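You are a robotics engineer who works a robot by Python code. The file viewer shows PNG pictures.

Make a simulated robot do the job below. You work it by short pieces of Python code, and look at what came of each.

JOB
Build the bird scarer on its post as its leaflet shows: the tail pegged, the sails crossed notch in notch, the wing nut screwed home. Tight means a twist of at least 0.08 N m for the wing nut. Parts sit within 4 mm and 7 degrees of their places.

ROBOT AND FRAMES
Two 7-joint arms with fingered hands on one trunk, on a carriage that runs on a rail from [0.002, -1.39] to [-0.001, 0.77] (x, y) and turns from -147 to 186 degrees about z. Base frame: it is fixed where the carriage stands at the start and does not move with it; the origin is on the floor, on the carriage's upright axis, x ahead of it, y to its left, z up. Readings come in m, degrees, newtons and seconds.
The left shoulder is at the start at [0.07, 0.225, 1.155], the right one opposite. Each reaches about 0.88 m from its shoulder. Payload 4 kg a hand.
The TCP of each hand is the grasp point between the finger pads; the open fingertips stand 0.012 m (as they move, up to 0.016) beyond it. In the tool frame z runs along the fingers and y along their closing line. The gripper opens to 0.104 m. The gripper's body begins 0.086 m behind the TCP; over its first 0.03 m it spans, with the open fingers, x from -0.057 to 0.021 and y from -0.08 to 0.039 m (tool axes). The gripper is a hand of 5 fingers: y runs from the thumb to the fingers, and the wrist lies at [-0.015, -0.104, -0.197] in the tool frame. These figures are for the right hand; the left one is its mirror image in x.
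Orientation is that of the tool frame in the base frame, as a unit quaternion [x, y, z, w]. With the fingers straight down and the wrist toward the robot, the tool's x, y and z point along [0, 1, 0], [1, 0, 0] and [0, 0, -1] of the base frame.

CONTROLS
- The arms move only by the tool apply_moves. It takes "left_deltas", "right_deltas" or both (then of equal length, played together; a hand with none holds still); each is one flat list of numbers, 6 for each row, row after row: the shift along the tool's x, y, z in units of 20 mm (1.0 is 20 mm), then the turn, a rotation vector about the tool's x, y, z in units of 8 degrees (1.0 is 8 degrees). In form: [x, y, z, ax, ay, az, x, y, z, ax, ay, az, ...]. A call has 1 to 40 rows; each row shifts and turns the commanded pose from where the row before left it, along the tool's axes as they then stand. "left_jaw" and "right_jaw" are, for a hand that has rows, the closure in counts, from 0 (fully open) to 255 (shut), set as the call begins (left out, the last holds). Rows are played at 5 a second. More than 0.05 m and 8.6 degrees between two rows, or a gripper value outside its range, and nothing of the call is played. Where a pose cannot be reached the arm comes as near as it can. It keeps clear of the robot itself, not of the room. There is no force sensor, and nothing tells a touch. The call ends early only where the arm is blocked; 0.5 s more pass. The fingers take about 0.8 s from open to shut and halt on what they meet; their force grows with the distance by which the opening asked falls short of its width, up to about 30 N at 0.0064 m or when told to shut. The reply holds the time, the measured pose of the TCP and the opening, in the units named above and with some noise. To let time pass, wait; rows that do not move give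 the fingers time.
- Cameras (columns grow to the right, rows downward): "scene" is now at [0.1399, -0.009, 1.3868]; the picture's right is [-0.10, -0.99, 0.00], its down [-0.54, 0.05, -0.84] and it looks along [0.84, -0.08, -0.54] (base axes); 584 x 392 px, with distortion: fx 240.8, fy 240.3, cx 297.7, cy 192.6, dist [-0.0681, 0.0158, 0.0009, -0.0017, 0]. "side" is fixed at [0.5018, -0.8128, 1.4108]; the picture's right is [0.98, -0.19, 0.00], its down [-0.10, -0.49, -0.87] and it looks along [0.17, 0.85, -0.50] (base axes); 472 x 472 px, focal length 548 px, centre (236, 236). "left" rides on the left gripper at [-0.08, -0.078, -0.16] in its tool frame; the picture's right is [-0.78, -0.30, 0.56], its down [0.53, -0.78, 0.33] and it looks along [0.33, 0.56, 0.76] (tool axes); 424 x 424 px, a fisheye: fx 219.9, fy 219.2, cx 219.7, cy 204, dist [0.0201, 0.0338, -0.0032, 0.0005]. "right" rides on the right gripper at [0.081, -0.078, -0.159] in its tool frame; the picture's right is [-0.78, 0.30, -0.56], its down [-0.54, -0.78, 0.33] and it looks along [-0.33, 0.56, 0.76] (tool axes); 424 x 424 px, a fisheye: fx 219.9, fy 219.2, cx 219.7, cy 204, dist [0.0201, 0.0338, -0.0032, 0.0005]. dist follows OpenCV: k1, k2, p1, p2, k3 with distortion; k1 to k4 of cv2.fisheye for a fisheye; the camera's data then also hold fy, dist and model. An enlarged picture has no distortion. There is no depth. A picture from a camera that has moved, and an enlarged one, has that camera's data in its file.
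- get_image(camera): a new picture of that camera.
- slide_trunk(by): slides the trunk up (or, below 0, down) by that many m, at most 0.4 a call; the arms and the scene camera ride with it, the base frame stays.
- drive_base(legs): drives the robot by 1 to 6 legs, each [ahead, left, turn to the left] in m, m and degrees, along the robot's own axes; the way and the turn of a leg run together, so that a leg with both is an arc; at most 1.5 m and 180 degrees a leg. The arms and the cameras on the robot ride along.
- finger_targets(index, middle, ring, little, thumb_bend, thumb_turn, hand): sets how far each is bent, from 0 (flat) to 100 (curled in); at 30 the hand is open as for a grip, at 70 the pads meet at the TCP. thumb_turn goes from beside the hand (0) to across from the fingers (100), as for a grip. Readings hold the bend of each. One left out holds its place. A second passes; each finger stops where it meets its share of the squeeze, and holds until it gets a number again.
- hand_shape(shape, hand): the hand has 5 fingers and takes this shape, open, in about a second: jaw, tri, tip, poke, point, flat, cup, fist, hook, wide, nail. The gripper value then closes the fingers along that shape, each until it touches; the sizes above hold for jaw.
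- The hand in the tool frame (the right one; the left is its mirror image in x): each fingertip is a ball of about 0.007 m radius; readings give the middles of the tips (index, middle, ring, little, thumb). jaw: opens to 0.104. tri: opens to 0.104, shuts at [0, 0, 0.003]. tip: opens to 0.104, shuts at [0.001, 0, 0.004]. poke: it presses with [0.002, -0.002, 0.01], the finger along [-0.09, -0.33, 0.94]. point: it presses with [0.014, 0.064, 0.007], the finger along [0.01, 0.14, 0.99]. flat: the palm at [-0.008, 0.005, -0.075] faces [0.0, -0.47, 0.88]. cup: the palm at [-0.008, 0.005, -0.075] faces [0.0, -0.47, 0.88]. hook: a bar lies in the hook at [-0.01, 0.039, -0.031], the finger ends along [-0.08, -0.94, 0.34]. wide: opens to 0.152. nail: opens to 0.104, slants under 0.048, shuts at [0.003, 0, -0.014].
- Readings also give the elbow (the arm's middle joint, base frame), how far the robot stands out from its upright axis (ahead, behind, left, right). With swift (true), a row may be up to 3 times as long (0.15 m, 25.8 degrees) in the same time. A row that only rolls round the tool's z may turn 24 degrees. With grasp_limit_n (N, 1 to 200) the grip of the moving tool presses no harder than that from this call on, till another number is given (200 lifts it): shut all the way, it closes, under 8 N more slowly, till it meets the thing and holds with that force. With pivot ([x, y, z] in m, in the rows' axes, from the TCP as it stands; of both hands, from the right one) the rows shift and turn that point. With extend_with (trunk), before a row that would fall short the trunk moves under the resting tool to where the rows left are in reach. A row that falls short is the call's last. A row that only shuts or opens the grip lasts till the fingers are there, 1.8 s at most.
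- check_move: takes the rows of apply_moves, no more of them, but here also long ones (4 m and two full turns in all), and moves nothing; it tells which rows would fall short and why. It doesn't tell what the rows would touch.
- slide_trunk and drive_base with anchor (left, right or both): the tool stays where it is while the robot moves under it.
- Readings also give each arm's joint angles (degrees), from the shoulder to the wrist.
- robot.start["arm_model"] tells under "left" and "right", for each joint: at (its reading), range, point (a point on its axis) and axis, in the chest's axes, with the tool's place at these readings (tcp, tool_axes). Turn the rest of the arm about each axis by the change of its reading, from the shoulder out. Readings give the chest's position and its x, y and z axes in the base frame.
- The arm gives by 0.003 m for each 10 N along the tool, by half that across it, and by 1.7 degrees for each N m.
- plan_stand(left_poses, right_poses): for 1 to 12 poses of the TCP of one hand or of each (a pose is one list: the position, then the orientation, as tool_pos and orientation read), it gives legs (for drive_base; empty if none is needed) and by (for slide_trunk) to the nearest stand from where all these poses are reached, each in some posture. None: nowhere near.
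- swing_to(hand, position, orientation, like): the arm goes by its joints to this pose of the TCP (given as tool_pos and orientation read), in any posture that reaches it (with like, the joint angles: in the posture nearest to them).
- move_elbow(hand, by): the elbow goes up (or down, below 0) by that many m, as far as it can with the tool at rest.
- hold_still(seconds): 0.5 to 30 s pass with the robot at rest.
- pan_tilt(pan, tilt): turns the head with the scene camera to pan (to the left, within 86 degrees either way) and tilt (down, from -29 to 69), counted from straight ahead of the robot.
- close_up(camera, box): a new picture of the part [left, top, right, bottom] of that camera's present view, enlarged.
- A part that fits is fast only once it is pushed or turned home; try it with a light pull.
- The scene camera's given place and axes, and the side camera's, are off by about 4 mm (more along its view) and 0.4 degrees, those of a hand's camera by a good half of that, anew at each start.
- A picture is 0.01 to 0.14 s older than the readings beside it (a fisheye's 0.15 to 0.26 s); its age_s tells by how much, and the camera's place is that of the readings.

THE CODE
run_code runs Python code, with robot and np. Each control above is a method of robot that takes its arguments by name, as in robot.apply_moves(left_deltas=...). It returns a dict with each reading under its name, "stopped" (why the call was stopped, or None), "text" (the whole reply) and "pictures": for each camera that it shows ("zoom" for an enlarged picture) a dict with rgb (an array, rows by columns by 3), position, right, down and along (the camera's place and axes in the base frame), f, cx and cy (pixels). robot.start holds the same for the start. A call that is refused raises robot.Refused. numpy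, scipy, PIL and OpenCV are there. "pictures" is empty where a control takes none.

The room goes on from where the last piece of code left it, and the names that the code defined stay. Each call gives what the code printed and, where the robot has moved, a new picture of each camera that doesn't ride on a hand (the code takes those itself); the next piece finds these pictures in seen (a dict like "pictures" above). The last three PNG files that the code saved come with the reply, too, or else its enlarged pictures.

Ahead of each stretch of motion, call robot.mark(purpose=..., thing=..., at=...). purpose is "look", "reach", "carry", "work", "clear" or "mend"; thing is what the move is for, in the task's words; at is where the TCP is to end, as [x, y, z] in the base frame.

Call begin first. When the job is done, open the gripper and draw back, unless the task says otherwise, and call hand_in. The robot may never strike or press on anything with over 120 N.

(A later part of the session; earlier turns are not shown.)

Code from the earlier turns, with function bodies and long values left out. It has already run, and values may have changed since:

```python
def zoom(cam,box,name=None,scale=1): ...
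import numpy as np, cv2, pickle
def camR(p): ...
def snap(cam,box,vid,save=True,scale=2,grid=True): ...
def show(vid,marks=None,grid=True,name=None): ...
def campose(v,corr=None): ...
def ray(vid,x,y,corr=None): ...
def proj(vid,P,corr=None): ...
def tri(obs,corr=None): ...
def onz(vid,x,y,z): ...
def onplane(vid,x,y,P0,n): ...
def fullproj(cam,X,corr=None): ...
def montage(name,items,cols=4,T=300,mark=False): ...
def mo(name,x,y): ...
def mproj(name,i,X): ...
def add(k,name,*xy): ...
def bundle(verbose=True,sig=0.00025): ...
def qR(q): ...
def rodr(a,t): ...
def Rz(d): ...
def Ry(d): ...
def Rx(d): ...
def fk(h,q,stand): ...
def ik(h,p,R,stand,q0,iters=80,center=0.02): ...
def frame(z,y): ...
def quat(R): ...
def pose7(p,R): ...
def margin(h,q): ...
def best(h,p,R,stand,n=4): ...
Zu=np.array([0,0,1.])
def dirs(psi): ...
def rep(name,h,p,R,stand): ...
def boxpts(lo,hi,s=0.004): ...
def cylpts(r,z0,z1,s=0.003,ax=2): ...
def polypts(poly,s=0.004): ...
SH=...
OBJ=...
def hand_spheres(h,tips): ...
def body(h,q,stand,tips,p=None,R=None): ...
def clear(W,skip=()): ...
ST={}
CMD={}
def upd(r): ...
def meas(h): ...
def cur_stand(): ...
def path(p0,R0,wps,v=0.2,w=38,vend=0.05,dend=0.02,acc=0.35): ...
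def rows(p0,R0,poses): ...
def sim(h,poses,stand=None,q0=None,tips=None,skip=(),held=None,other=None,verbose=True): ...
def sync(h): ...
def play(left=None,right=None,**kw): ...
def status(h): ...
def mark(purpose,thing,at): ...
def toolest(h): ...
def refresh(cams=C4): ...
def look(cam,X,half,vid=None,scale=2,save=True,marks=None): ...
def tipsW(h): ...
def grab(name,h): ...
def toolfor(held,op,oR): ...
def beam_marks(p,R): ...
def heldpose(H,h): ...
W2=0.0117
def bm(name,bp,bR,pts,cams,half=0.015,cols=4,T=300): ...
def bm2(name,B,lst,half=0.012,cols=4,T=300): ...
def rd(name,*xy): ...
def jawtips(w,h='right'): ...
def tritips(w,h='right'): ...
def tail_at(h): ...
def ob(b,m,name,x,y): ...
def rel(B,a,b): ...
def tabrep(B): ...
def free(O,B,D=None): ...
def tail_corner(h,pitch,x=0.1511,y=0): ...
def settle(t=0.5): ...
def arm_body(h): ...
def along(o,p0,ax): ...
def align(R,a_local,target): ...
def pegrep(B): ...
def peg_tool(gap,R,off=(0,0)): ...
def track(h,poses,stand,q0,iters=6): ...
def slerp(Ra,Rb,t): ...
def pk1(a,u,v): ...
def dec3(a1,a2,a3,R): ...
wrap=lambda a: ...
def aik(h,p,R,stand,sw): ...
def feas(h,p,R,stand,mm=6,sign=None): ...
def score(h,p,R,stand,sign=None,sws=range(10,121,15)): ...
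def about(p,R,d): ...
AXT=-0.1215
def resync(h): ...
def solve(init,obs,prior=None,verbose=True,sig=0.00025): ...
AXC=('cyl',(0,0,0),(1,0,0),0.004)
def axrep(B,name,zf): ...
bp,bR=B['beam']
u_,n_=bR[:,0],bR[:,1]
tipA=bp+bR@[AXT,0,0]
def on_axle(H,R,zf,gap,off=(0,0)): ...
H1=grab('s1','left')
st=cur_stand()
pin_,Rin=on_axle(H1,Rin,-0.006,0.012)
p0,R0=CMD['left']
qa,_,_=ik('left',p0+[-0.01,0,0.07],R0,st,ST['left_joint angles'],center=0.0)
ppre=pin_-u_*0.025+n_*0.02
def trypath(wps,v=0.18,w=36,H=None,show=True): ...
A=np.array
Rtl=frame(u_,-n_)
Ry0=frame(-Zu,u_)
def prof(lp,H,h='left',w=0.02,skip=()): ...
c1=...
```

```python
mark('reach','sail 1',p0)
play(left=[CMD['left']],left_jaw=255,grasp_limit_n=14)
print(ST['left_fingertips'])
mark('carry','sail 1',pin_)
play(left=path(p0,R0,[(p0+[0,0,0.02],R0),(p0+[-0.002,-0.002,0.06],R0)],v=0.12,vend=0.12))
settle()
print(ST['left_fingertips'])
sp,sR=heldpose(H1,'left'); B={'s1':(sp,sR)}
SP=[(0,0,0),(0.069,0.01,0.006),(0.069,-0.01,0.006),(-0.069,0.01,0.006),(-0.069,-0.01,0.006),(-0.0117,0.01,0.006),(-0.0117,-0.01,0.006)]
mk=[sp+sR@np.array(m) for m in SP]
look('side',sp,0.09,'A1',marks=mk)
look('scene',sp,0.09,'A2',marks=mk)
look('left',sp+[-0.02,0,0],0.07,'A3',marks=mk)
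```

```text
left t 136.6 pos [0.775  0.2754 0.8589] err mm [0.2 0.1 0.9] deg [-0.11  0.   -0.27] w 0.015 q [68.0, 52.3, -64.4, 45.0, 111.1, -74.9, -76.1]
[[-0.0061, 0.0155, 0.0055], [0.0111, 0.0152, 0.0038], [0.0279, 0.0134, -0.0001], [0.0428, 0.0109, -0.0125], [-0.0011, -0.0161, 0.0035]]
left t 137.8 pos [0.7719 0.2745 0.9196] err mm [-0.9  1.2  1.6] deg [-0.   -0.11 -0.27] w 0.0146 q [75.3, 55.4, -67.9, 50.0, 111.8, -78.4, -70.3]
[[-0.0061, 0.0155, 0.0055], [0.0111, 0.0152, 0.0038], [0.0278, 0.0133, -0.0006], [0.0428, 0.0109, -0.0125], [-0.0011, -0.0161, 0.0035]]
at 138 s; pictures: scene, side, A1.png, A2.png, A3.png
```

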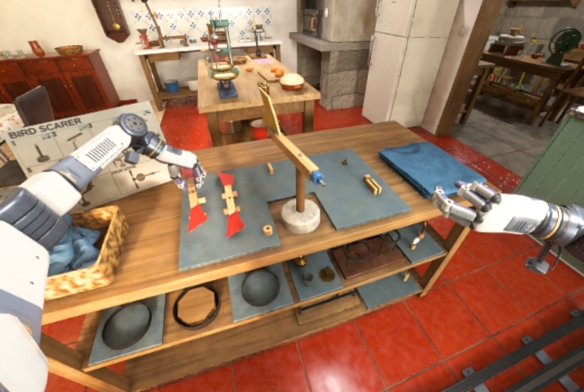

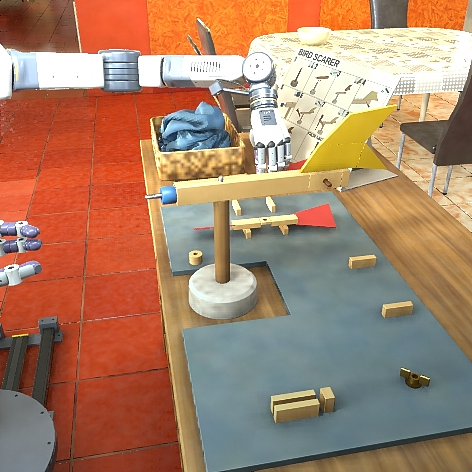

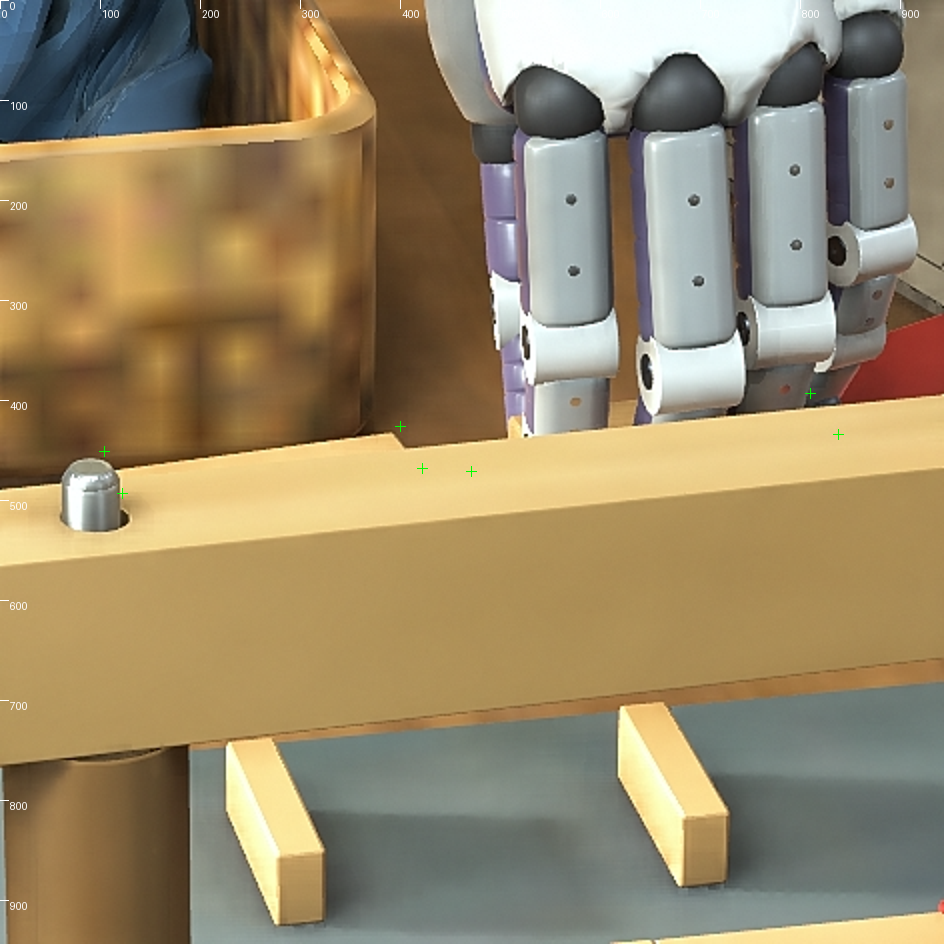

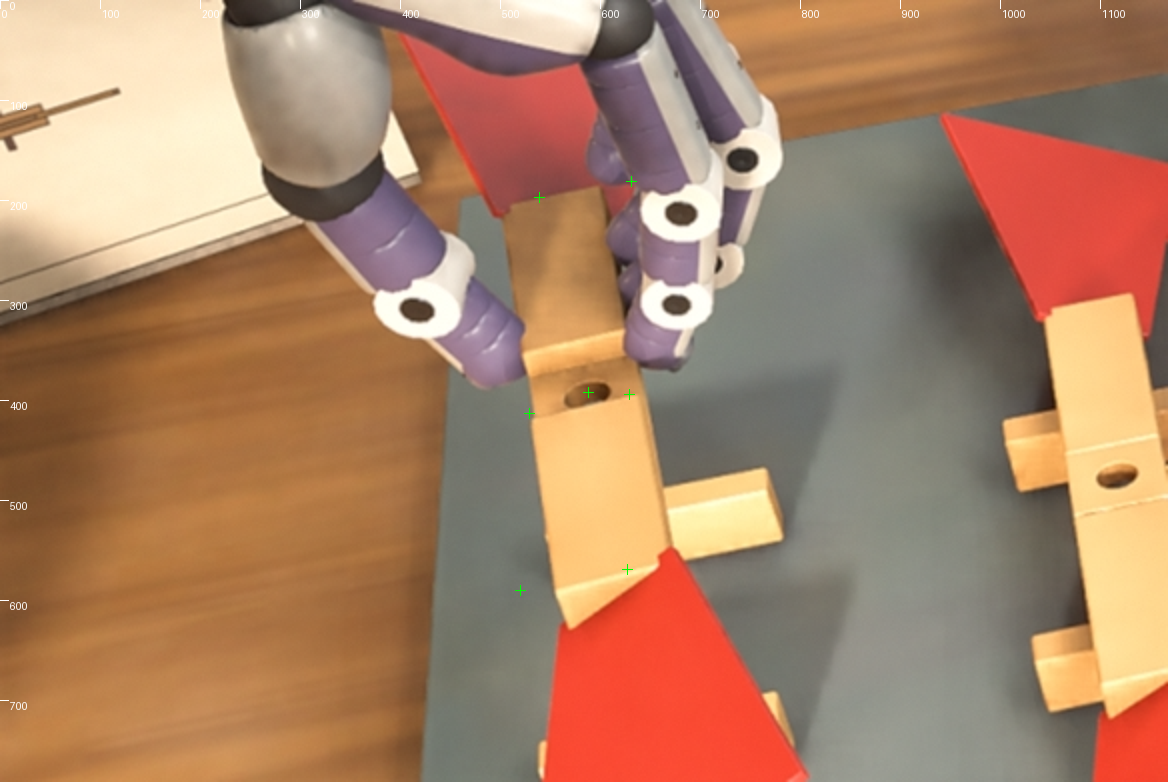

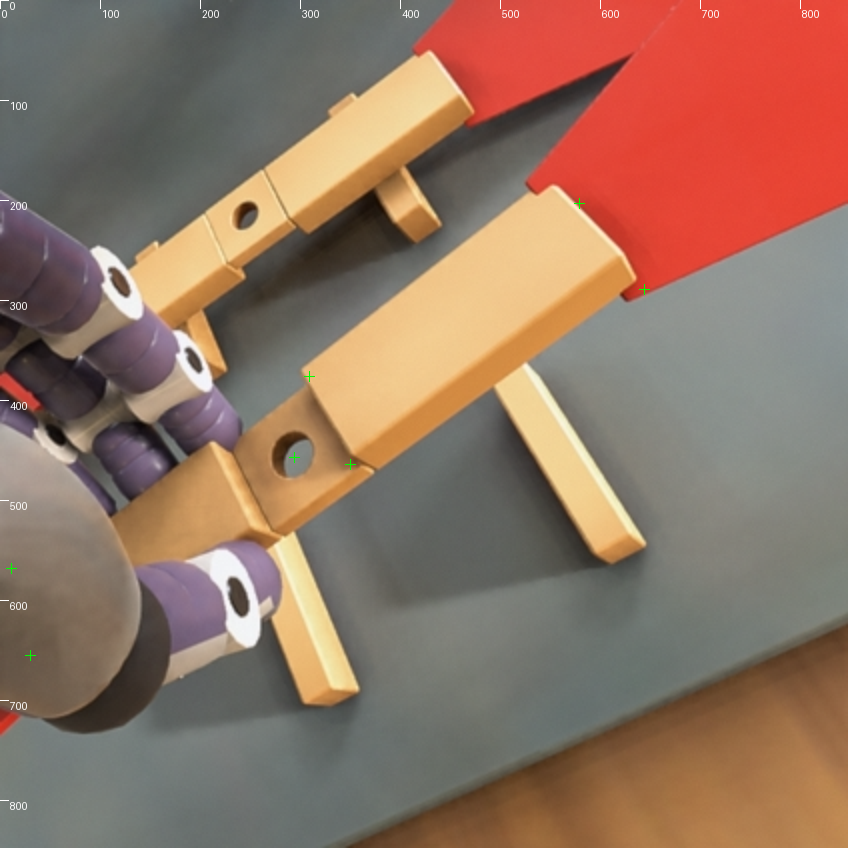

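```python
NW=0.0117
o=[('s1',(0,0,0),('A2',587,393)),('s1',(-0.069,0.01,0.006),('A2',556,590)),('s1',(-0.069,-0.01,0.006),('A2',658,566)),('s1',(0.069,0.01,0.006),('A2',509,207)),('s1',(0.069,-0.01,0.006),('A2',601,186)),
('s1',(NW,0.01,0.006),('A2',524,351)),('s1',(NW,-0.01,0.006),('A2',621,329)),('s1',(-NW,0.01,0.006),('A2',533,418)),('s1',(-NW,-0.01,0.006),('A2',635,395)),
('s1',(0,0,0),('A3',293,454)),('s1',(-NW,-0.01,0.006),('A3',303,371)),('s1',(-NW,0.01,0.006),('A3',355,460)),('s1',(-0.069,-0.01,0.006),('A3',553,185)),('s1',(-0.069,0.01,0.006),('A3',625,254)),('s1',(NW,-0.01,0.006),('A3',214,441)),('s1',(NW,0.01,0.006),('A3',263,527)),
('s1',(-NW,0.01,0.006),('A1',393,434))]
B=solve({'s1':(sp,sR)},o)
OBJ['s1']=('sail',)+B['s1']; H1=grab('s1','left'); print(H1)
# wanted: sail X along n_, Z along -u_
Rs1=np.c_[np.cross(np.cross(-u_,[-u_[1],u_[0],0]),-u_)*1,np.zeros(3),-u_]
nh=np.array([-u_[1],u_[0],0]); nh/=np.linalg.norm(nh); Rs1=np.c_[nh,np.cross(-u_,nh),-u_]
pin_,Rin=on_axle(H1,Rs1@H1[2].T,-0.006,0.012); print(pin_,Rin)
p0,R0=CMD['left']
for yaw in (0,15,-15):
    print(yaw)
    c1=trypath([(A([0.75,0.26,0.98]),Rz(yaw*0.7)@slerp(R0,Rin,0.2)),(A([0.69,0.24,1.03]),Rz(yaw)@slerp(R0,Rin,0.6)),(A([0.57,0.215,1.02]),slerp(R0,Rin,0.97)),(A([0.478,0.16,1.02]),Rin),(A([0.456,0.06,1.035]),Rin),(pin_-u_*0.012,Rin),(pin_,Rin)],H=H1)
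    q=np.array(ST['left_joint angles'],float); Q=[]
    for p,R in c1: q,e,_=ik('left',p,R,st,q,iters=14,center=0.005); Q.append(q)
    print(np.abs(np.diff(Q,axis=0)).max(0).round(0), np.array(Q)[:,5].max().round(0))
```

```text
res mm [0.39 0.29 0.73 0.27 0.28 0.64 0.41 0.14 0.51 0.55 0.6  0.97 0.54 0.69 0.33 1.29 0.09]
 cams {'left': [-0.6, 0.7, 0.5], 'scene': [-0.1, -0.2, -0.2], 'side': [0.0, -0.0, 0.0]}
  s1 [0.7511 0.2732 0.9128] ypr [ 5.02 -0.39 -0.67] d [-0.7 -0.  -0.6] [-0.7 -0.4  5.3] sd [0.3  0.48 0.34] [0.53 0.13 0.09]
('s1', array([-0.0217,  0.0002,  0.0052]), array([[ 0.9957, -0.0927, -0.0078],
       [-0.0928, -0.9956, -0.0111],
       [-0.0068,  0.0117, -0.9999]]))
[ 0.4823 -0.0251  1.0431] [[-0.1063  0.0632  0.9923]
 [ 0.99   -0.0859  0.1115]
 [ 0.0923  0.9943 -0.0534]]
0
left 29 rows; ik err 0.0000 margin (np.float64(9.875186873442942), 18, array([  27.,   49.,  -74.,  132.,  -85., -105.,   73.])) end q [ 28.   5. -63. 103. -97. -89.  60.] elbow [0.323 0.28  0.857]
  clear: {'beam': (20, 28, 23), 'spacer': (38, 28, 23), 'held-beam': (13, 28, 96), 'held-spacer': (35, 20, 380), 'held-room': (15, 0, 285)}
   every row is in reach
[ 6.  7.  3. 10. 45. 12. 45.] -15.0
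15
left 30 rows; ik err 0.0000 margin (np.float64(9.644286007518673), 19, array([  27.,   48.,  -74.,  132.,  -86., -105.,   72.])) end q [ 28.   5. -63. 103. -97. -89.  60.] elbow [0.323 0.28  0.857]
  clear: {'beam': (20, 29, 23), 'spacer': (38, 29, 23), 'room': (59, 0, 0), 'held-beam': (13, 29, 96), 'held-spacer': (36, 21, 380), 'held-s2': (59, 7, 377), 'held-room': (13, 1, 285)}
   every row is in reach
[ 4.  7.  2. 10. 21.  9. 21.] -30.0
-15
left 30 rows; ik err 0.1065 margin (np.float64(1.0), 8, array([  71.,   91.,  -81.,  110.,  163.,   -4., -120.])) end q [  29.    5.  -64.  103.   84.   91. -120.] elbow [0.331 0.28  0.862]
  clear: {'beam': (20, 29, 23), 'spacer': (38, 29, 23), 'room': (60, 0, 0), 'held-beam': (13, 29, 96), 'held-spacer': (36, 21, 380), 'held-room': (17, 0, 285)}
   every row is in reach
[22.  7. 27.  9. 53. 16. 76.] 114.0
at 138 s; pictures: scene, side
```

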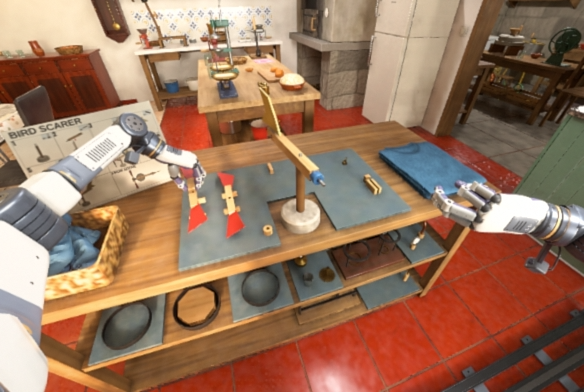

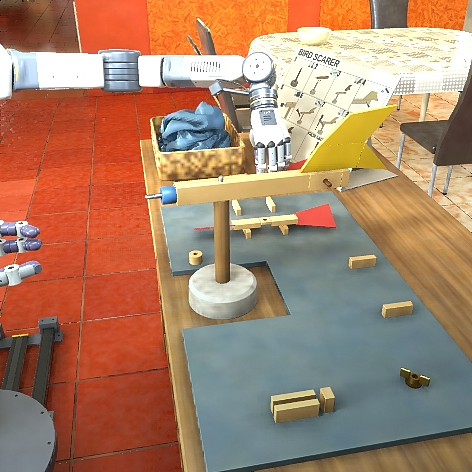

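```python
yaw=15
c1=trypath([(A([0.735,0.25,0.985]),Rz(yaw*0.6)@slerp(R0,Rin,0.2)),(A([0.685,0.235,1.03]),Rz(yaw)@slerp(R0,Rin,0.6)),(A([0.57,0.215,1.02]),slerp(R0,Rin,0.97)),(A([0.478,0.16,1.02]),Rin),(A([0.456,0.06,1.035]),Rin),(pin_-u_*0.012,Rin),(pin_,Rin)],H=H1)
prof(c1[:6],H1)
play(left=c1)
settle()
print(ST['left_fingertips'])
sp,sR=heldpose(H1,'left')
mk=[sp+sR@np.array(m) for m in SP]+[tipA]
cX=(sp+tipA)/2
look('side',cX,0.05,'A1',marks=mk)
look('scene',cX,0.05,'A2',marks=mk,save=False)
look('left',cX,0.05,'A3',marks=mk)
look('right',cX,0.05,'A4',marks=mk)
```

```text
left 30 rows; ik err 0.0000 margin (np.float64(9.385985201564864), 19, array([  27.,   48.,  -74.,  132.,  -86., -106.,   72.])) end q [ 28.   5. -63. 103. -97. -89.  60.] elbow [0.323 0.28  0.857]
  clear: {'beam': (20, 29, 23), 'spacer': (38, 29, 23), 'held-beam': (13, 29, 96), 'held-spacer': (36, 21, 380), 'held-room': (15, 0, 285)}
   every row is in reach
0 [0.77  0.271 0.923] [ 74.  57. -67.  54. 112. -76. -68.] el [0.48 0.5  1.11] {} {'room': 15}
1 [0.764 0.267 0.936] [ 73.  62. -66.  63. 111. -70. -61.] el [0.47 0.52 1.11] {} {'room': 19}
2 [0.755 0.261 0.953] [ 71.  67. -65.  73. 109. -62. -53.] el [0.45 0.55 1.11] {} {'room': 31}
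3 [0.746 0.256 0.968] [ 70.  72. -65.  83. 105. -54. -44.] el [0.44 0.57 1.12] {} {'room': 43}
4 [0.738 0.251 0.981] [ 69.  76. -65.  91.  99. -46. -33.] el [0.42 0.59 1.13] {} {'room': 53}
5 [0.73  0.248 0.991] [ 69.  79. -66.  99.  89. -38. -21.] el [0.41 0.6  1.13] {} {'room': 60}
left t 144.7 pos [ 0.4833 -0.0246  1.0435] err mm [1.  0.5 0.4] deg [-0.02  0.13  0.22] w 0.014 q [31.6, 6.4, -66.7, 102.8, -94.1, -93.5, 59.6]
[[-0.006, 0.0152, 0.004], [0.011, 0.0137, 0.004], [0.0285, 0.013, 0.0], [0.0428, 0.0109, -0.0125], [-0.0002, -0.0172, 0.0038]]
at 145 s; pictures: scene, side, A1.png, A3.png, A4.png
```

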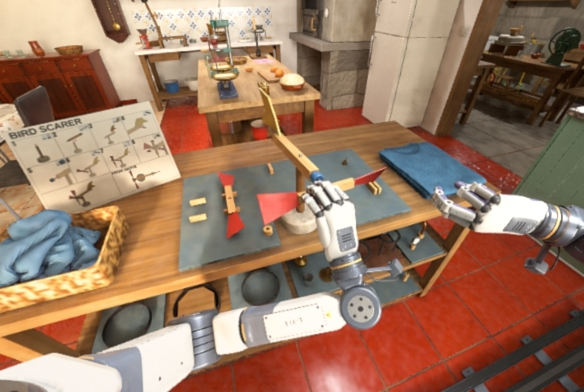

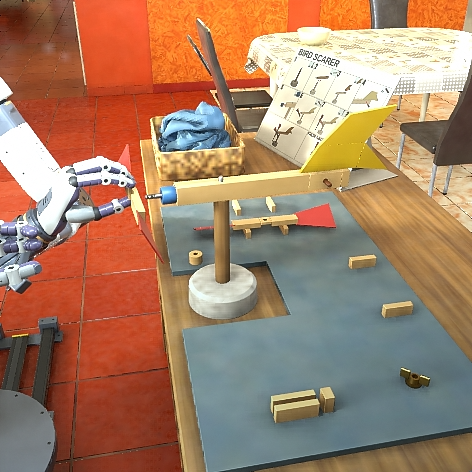

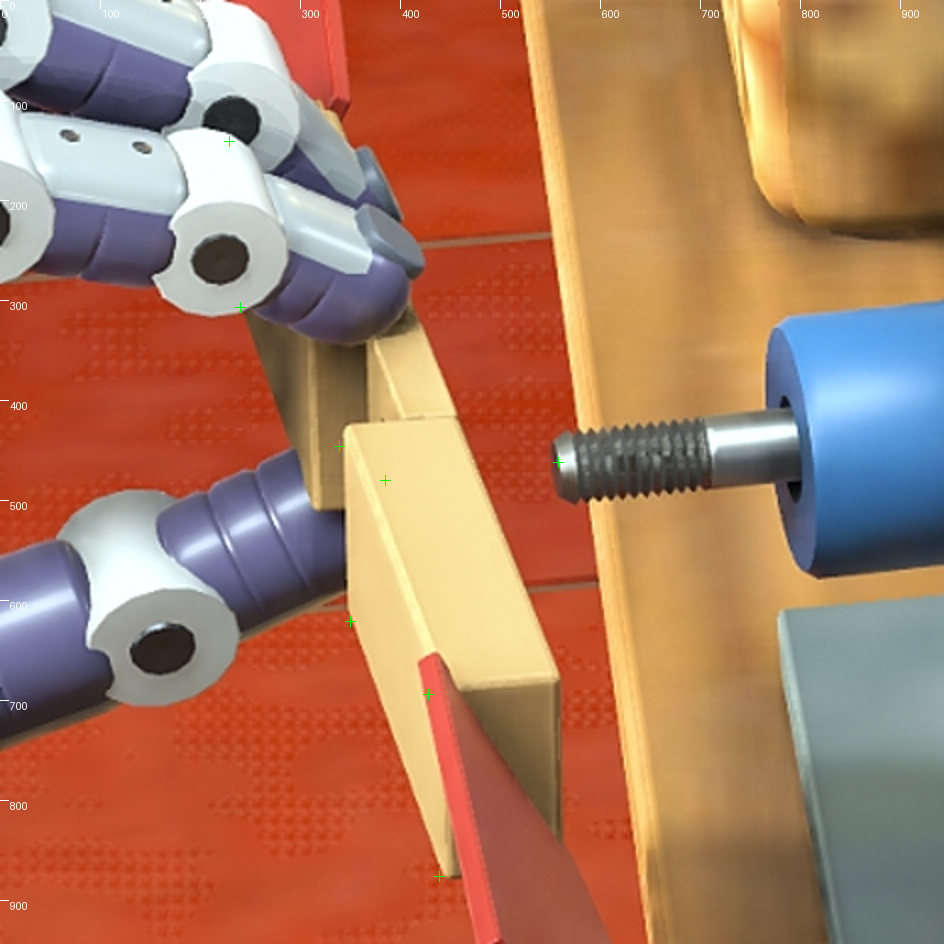

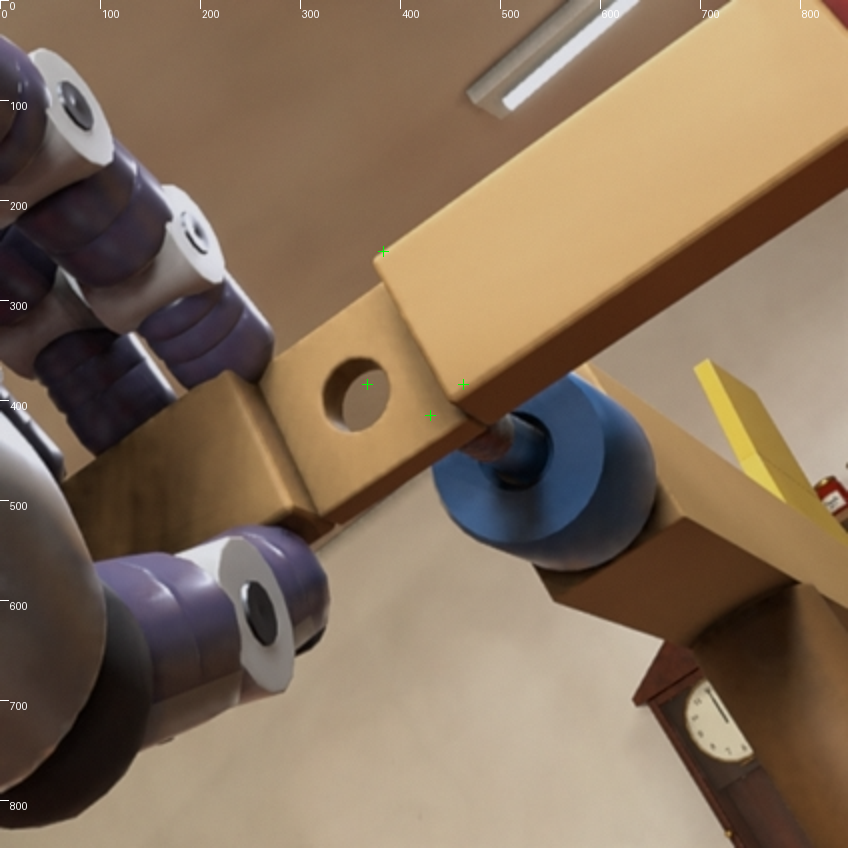

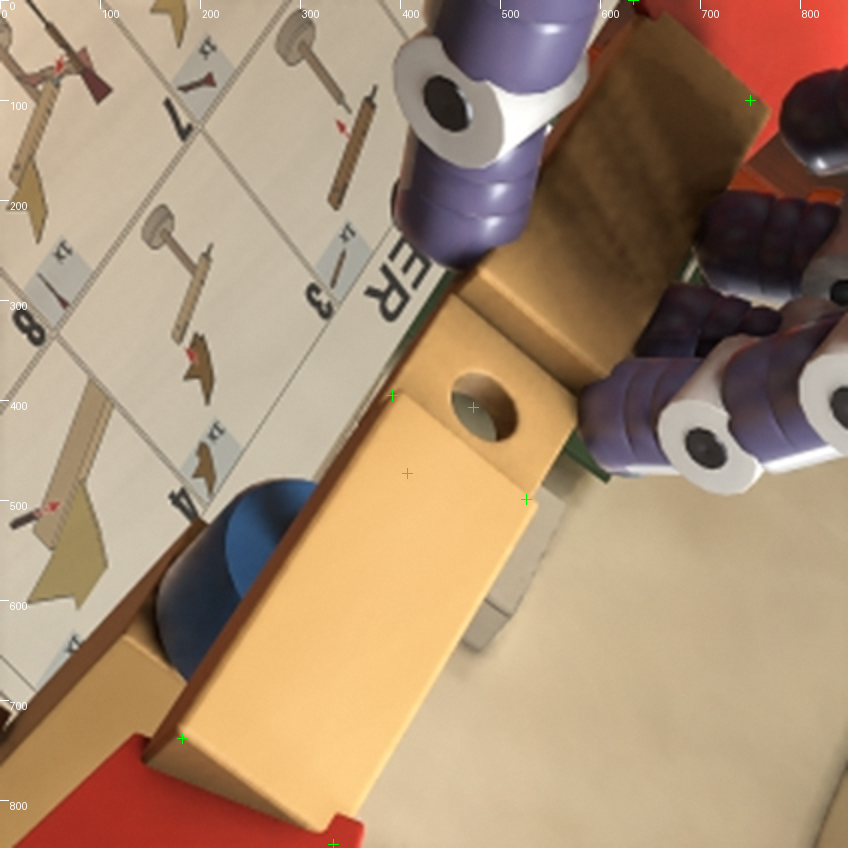

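```python
print(AXC, W2, AXT)
B={'s1':(sp,sR),'beam':OBJ['beam'][1:]}
bm2('M',B,[('left','s1',(0,0,0)),('left','beam',(-0.100,0,0)),('left','beam',(-0.075,-W2,-0.015)),('left','beam',(-0.075,W2,-0.015)),
('side','beam',(AXT,0,0)),('side','beam',(-0.100,0,0)),('side','beam',(-0.075,-W2,0.015)),('side','beam',(-0.075,-W2,-0.015)),
('scene','beam',(-0.075,W2,0.015)),('scene','beam',(-0.075,-W2,0.015)),('side','beam',(0.21,-W2,-0.015)),('side','beam',(0,0,0.015))],half=0.012)
```

```text
('cyl', (0, 0, 0), (1, 0, 0), 0.004) 0.0117 -0.1215
at 145 s; pictures: M.png
```

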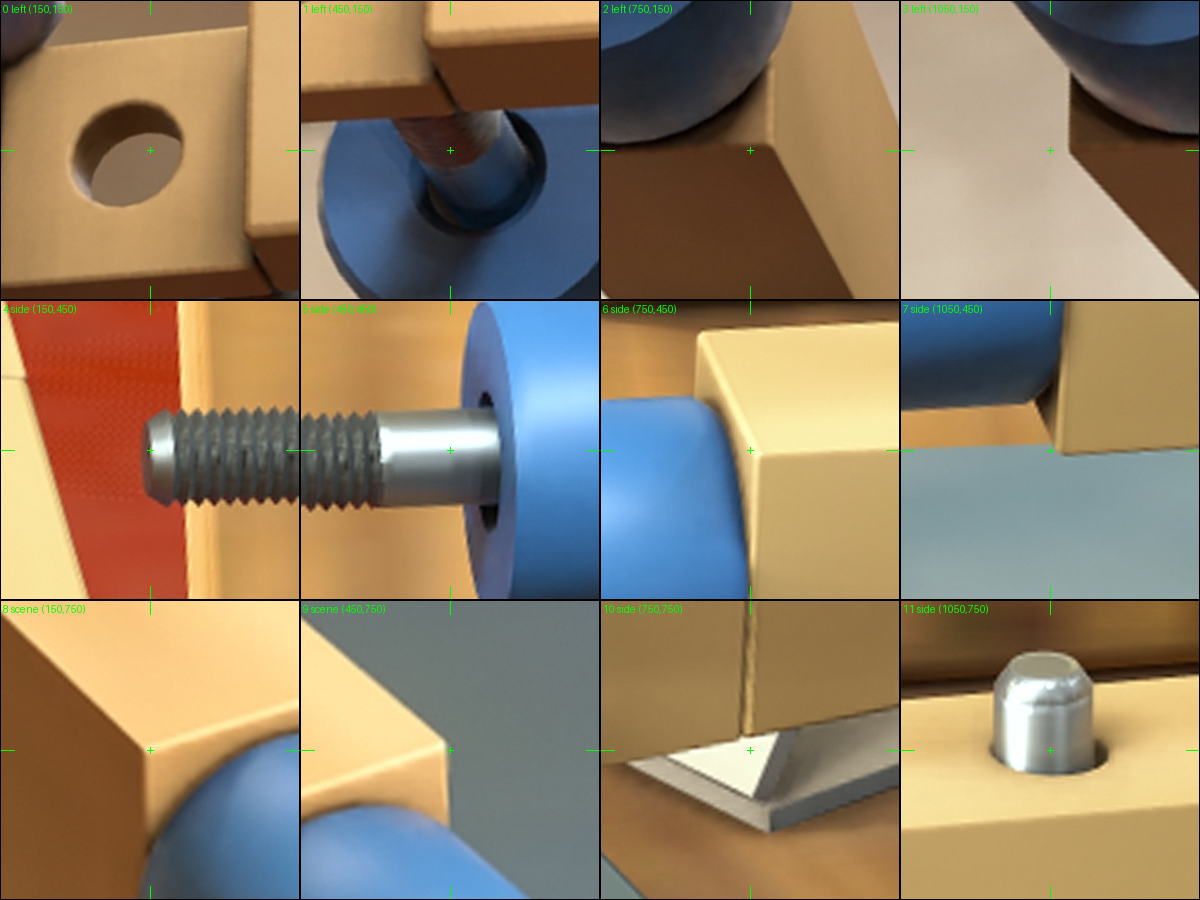

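```python
o=rd('M',(127,153),(773,145),(1071,153),(150,458),(761,456),(1061,454),(145,751),(446,742),(745,737),(1049,752))
o+=[ob('beam',AXC,'M',*a) for a in [(395,122),(430,180),(503,112),(528,165),(240,408),(240,506),(450,409),(450,506)]]+[ob('beam',(-0.075,W2,0.015),'M',698,333)]
o+=[('s1',m,('A1',x,y)) for m,x,y in [((-NW,-0.01,0.006),345,426),((-NW,-0.01,-0.006),457,417),((-0.069,-0.01,-0.006),557,680),((-0.069,0.01,0.006),445,877),((NW,0.01,0.006),313,509)]]
o+=[('s1',m,('A3',x,y)) for m,x,y in [((-NW,-0.01,0.006),374,261),((-NW,0.01,0.006),452,400),((NW,-0.01,0.006),229,371),((NW,0.01,0.006),303,513),((-NW,0.01,-0.006),487,423)]]
o+=[('s1',m,('A4',x,y)) for m,x,y in [((0,0,0),485,406),((-NW,0.01,0.006),403,392),((-NW,-0.01,0.006),535,502),((NW,0.01,0.006),479,266),((NW,-0.01,0.006),603,372),((-0.069,0.01,0.006),180,728),((-0.069,0.01,-0.006),143,764),((0.069,0.01,0.006),664,13),((0.069,-0.01,0.006),769,110)]]
o+=[('beam',(-0.075,-W2,-0.015),('A4',125,634)),('beam',(-0.075,W2,-0.015),('A4',200,520))]
B2=solve(B,o,prior={'beam':(0.001,2)})
axrep(B2,'s1',-0.006)
```

```text
res mm [0.35 0.43 0.21 0.41 0.6  0.3  0.21 0.15 0.03 0.36 0.24 0.01 0.19 0.53 0.17 0.01 0.19 0.07 0.11 1.01 0.54 0.17 0.33 0.5  0.56 0.14 0.12 1.54 0.52
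 0.15 0.04 0.45 0.8  0.93 0.46 0.45 1.09 0.27 0.26 0.46]
 cams {'left': [-1.5, 0.4, -0.1], 'right': [-0.6, 0.3, -0.3], 'scene': [-0.1, -0.3, -0.0], 'side': [0.0, 0.0, 0.0]}
  s1 [ 0.4901 -0.043   1.0413] ypr [ 97.14  -1.53 -87.93] d [ 3.  -0.3 -0.6] [-0.3 -0.4 -1.5] sd [0.37 0.22 0.17] [0.43 0.14 0.11]
  beam [ 0.6285 -0.0296  1.0351] ypr [7.31 2.32 0.16] d [ 0.3 -0.1  0. ] [-1.1 -0.1  0.5] sd [0.18 0.32 0.2 ] [0.38 0.07 0.11]
face centre - tip (u,n,z) [-11.67   4.3    0.51] tilt n,z [ 0.1 -0.3]
at 145 s; pictures: none, as the robot has not moved
```

```python
def setbeam(b):
    global bp,bR,u_,n_,tipA
    bp,bR=b; u_=bR[:,0].copy(); n_=bR[:,1].copy(); tipA=bp+bR@np.array([AXT,0,0]); OBJ['beam']=('beam',bp,bR)
setbeam(B2['beam']); OBJ['s1']=('sail',)+B2['s1']; H1=grab('s1','left'); print(H1)
p,R=on_axle(H1,CMD['left'][1],-0.006,0.003); print((p-CMD['left'][0])*1000)
play(left=path(*CMD['left'],[(p-u_*0.004,R),(p,R)],v=0.03,vend=0.02))
settle()
B={'s1':heldpose(H1,'left'),'beam':OBJ['beam'][1:]}
L1=[('left','s1',(0,0,0)),('left','beam',(-0.100,0,0)),('left','beam',(-0.075,-W2,-0.015)),('left','beam',(-0.075,W2,-0.015)),
('side','beam',(AXT,0,0)),('side','beam',(-0.100,0,0)),('side','beam',(-0.075,-W2,0.015)),('side','s1',(-NW,-0.01,0)),
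('right','s1',(0,0,0)),('right','beam',(-0.075,-W2,-0.015)),('side','s1',(-0.069,-0.01,-0.006)),('scene','s1',(-NW,-0.01,0))]
bm2('M',B,L1,half=0.012)
```

```text
('s1', array([-0.0187,  0.0002,  0.0058]), array([[ 0.9977, -0.0662, -0.0152],
       [-0.0665, -0.9977, -0.0159],
       [-0.0141,  0.0169, -0.9998]]))
[ 9.0925 -3.1894 -0.8169]
left t 146.1 pos [ 0.491  -0.0272  1.0427] err mm [-0.4  1.1  0.4] deg [ 0.01 -0.23 -0.02] w 0.014 q [32.1, 6.6, -66.0, 101.9, -93.4, -92.9, 60.6]
at 147 s; pictures: scene, side, M.png
```

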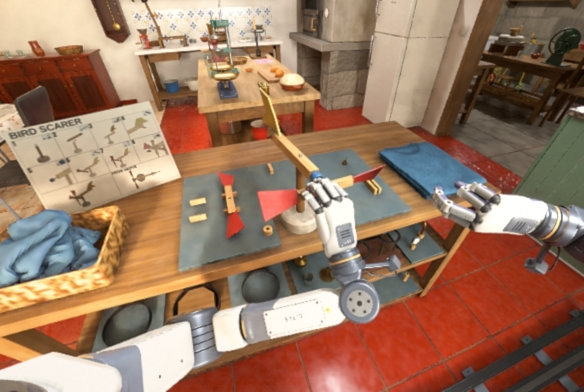

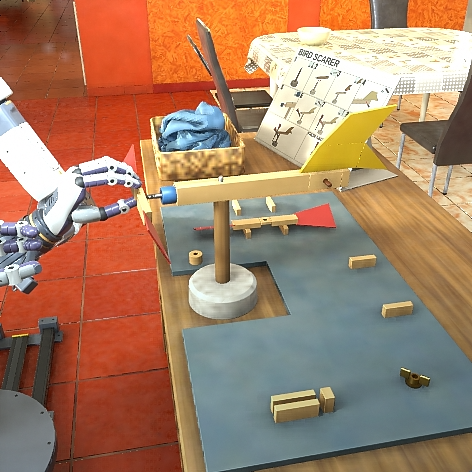

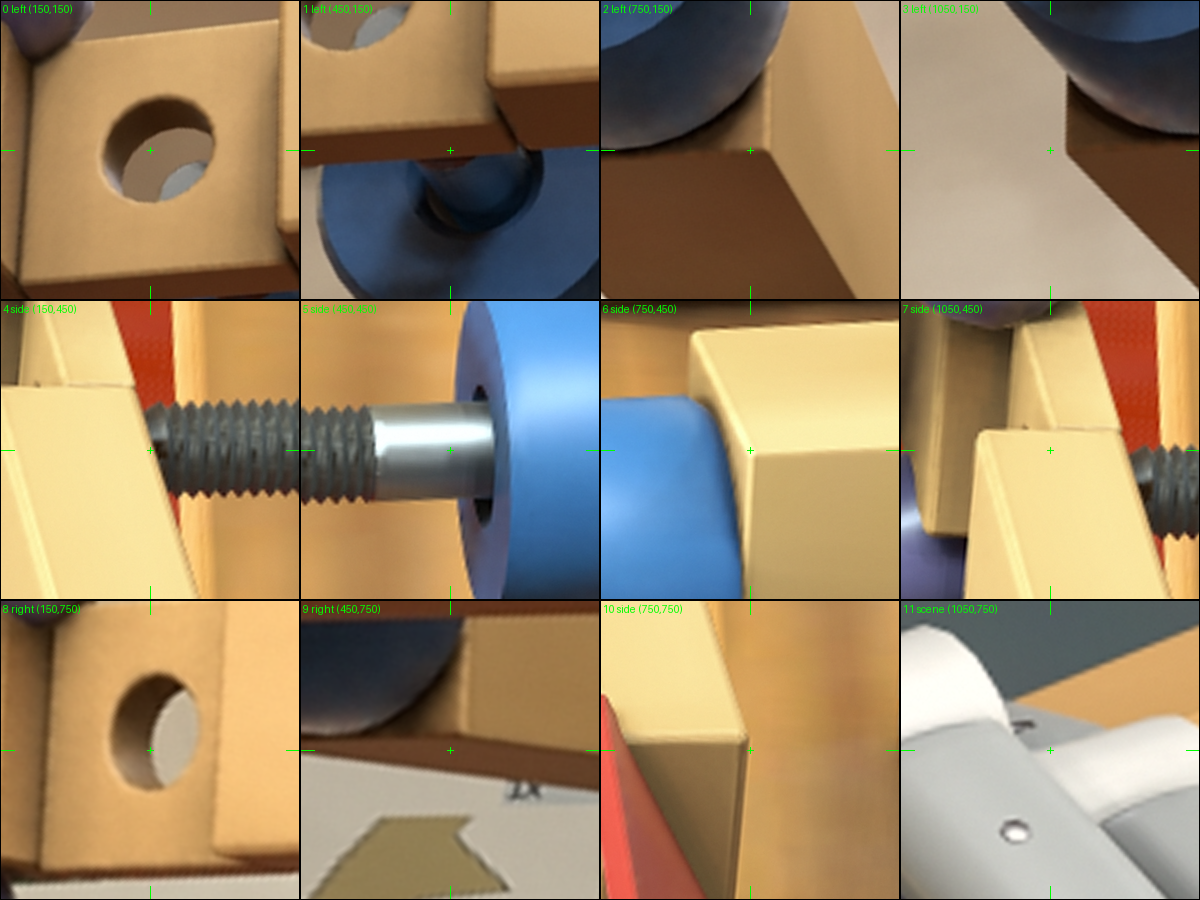

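```python
o=rd('M',(158,149),(769,149),(1067,154),(754,454),(155,732),(464,732),(747,738))
o+=[ob('beam',AXC,'M',*a) for a in [(240,401),(240,498),(450,403),(450,500)]]+[ob('beam',(-0.075,W2,0.015),'M',692,333)]
o+=[ob('beam',(AXT,0,0),'M',195,198)]
o+=[ob('s1',(-NW,-0.01,0.006),'M',978,432),ob('s1',(-NW,-0.01,-0.006),'M',1121,430),ob('s1',(NW,0.01,0.006),'M',925,533)]
B2=solve(B,o,prior={'beam':(0.0005,1),'s1':(0.003,1)})
axrep(B2,'s1',-0.006)
```

```text
res mm [0.3  0.29 0.05 0.42 0.25 0.29 0.3  0.14 0.09 0.14 0.11 0.09 0.22 0.57 0.6  0.4 ]
 cams {'left': [-0.7, 0.5, 0.3], 'right': [-0.4, 0.2, -0.5], 'side': [0.0, 0.0, -0.0]}
  s1 [ 0.4991 -0.0458  1.0412] ypr [ 97.15  -1.15 -87.02] d [ 0.4 -0.8  0.1] [0.7 0.1 0.4] sd [0.48 0.28 0.2 ] [0.66 0.26 0.25]
  beam [ 0.6286 -0.0299  1.0352] ypr [ 7.42  2.36 -0.24] d [-0.  -0.4  0.1] [-0.4  0.   0.1] sd [0.22 0.42 0.37] [0.49 0.22 0.27]
face centre - tip (u,n,z) [-3.11  0.95  0.58] tilt n,z [0.2 0.6]
at 147 s; pictures: none, as the robot has not moved
```

```python
p0,R0=CMD['left']
p=p0-n_*0.0009-Zu*0.0004
play(left=path(p0,R0,[(p+u_*0.002,R0),(p+u_*0.009,R0)],v=0.02,vend=0.015))
settle()
B={'s1':heldpose(H1,'left'),'beam':OBJ['beam'][1:]}
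L1=[('left','s1',(0,0,0)),('left','beam',(-0.075,-W2,-0.015)),('side','beam',(-0.100,0,0)),('side','beam',(-0.075,-W2,0.015)),
('right','s1',(0,0,0)),('side','s1',(-NW,-0.01,0)),('side','beam',(0.21,-W2,-0.015)),('side','beam',(0,0,0.015))]
bm2('M',B,L1,half=0.012)
```

```text
left t 147.9 pos [ 0.4997 -0.0286  1.0413] err mm [-0.7 -0.5 -0.2] deg [ 0.07 -0.17  0.04] w 0.014 q [32.5, 6.8, -65.4, 101.0, -92.8, -92.4, 61.6]
at 148 s; pictures: scene, side, M.png
```

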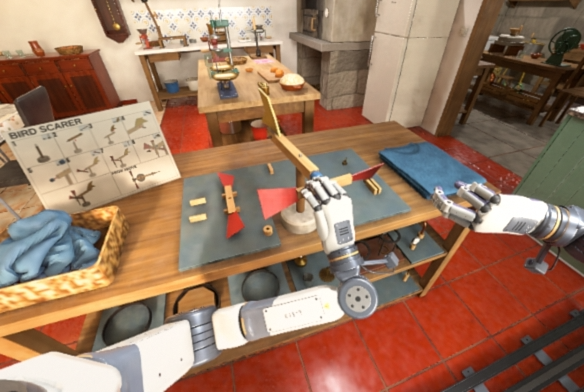

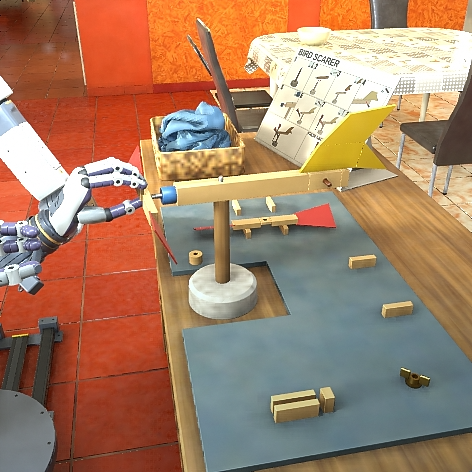

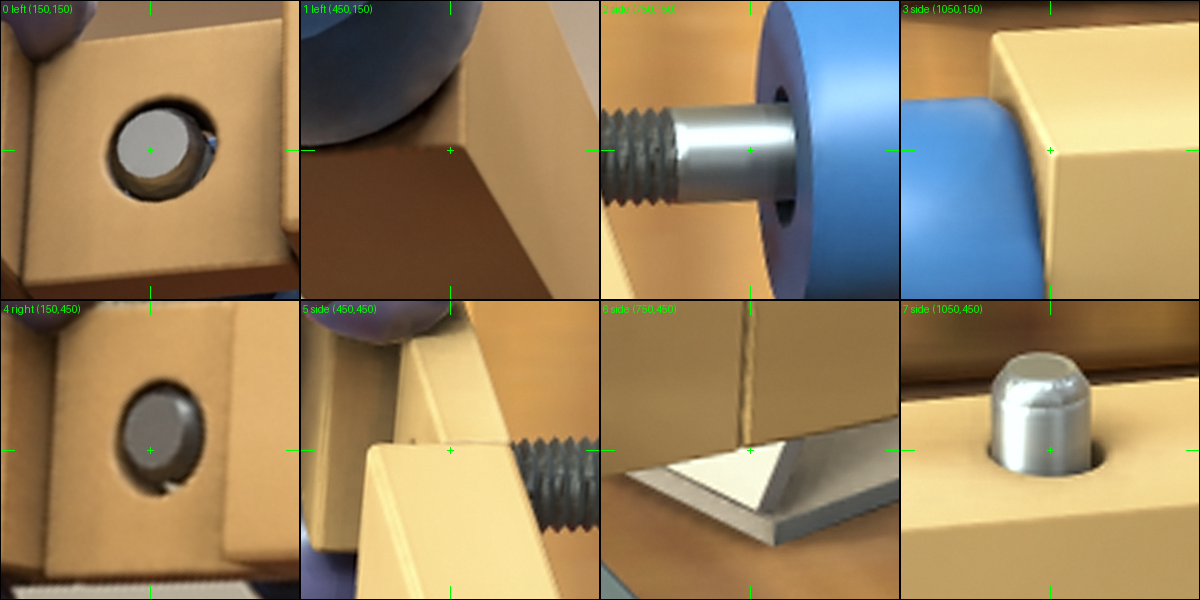

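```python
p0,R0=CMD['left']
play(left=path(p0,R0,[(p0+u_*0.0178+n_*0.0001,R0)],v=0.025,vend=0.015))
settle()
B={'s1':heldpose(H1,'left'),'beam':OBJ['beam'][1:]}
bm2('M',B,L1,half=0.012)
look('side',bp+bR@[-0.1,0,0],0.045,'A1')
```

```text
left t 150.1 pos [ 0.5174 -0.0247  1.0414] err mm [-0.7  1.   0.6] deg [-0.04 -0.29  0.04] w 0.0131 q [33.1, 8.2, -63.9, 100.2, -91.3, -91.1, 63.4]
at 151 s; pictures: scene, side, M.png, A1.png
```

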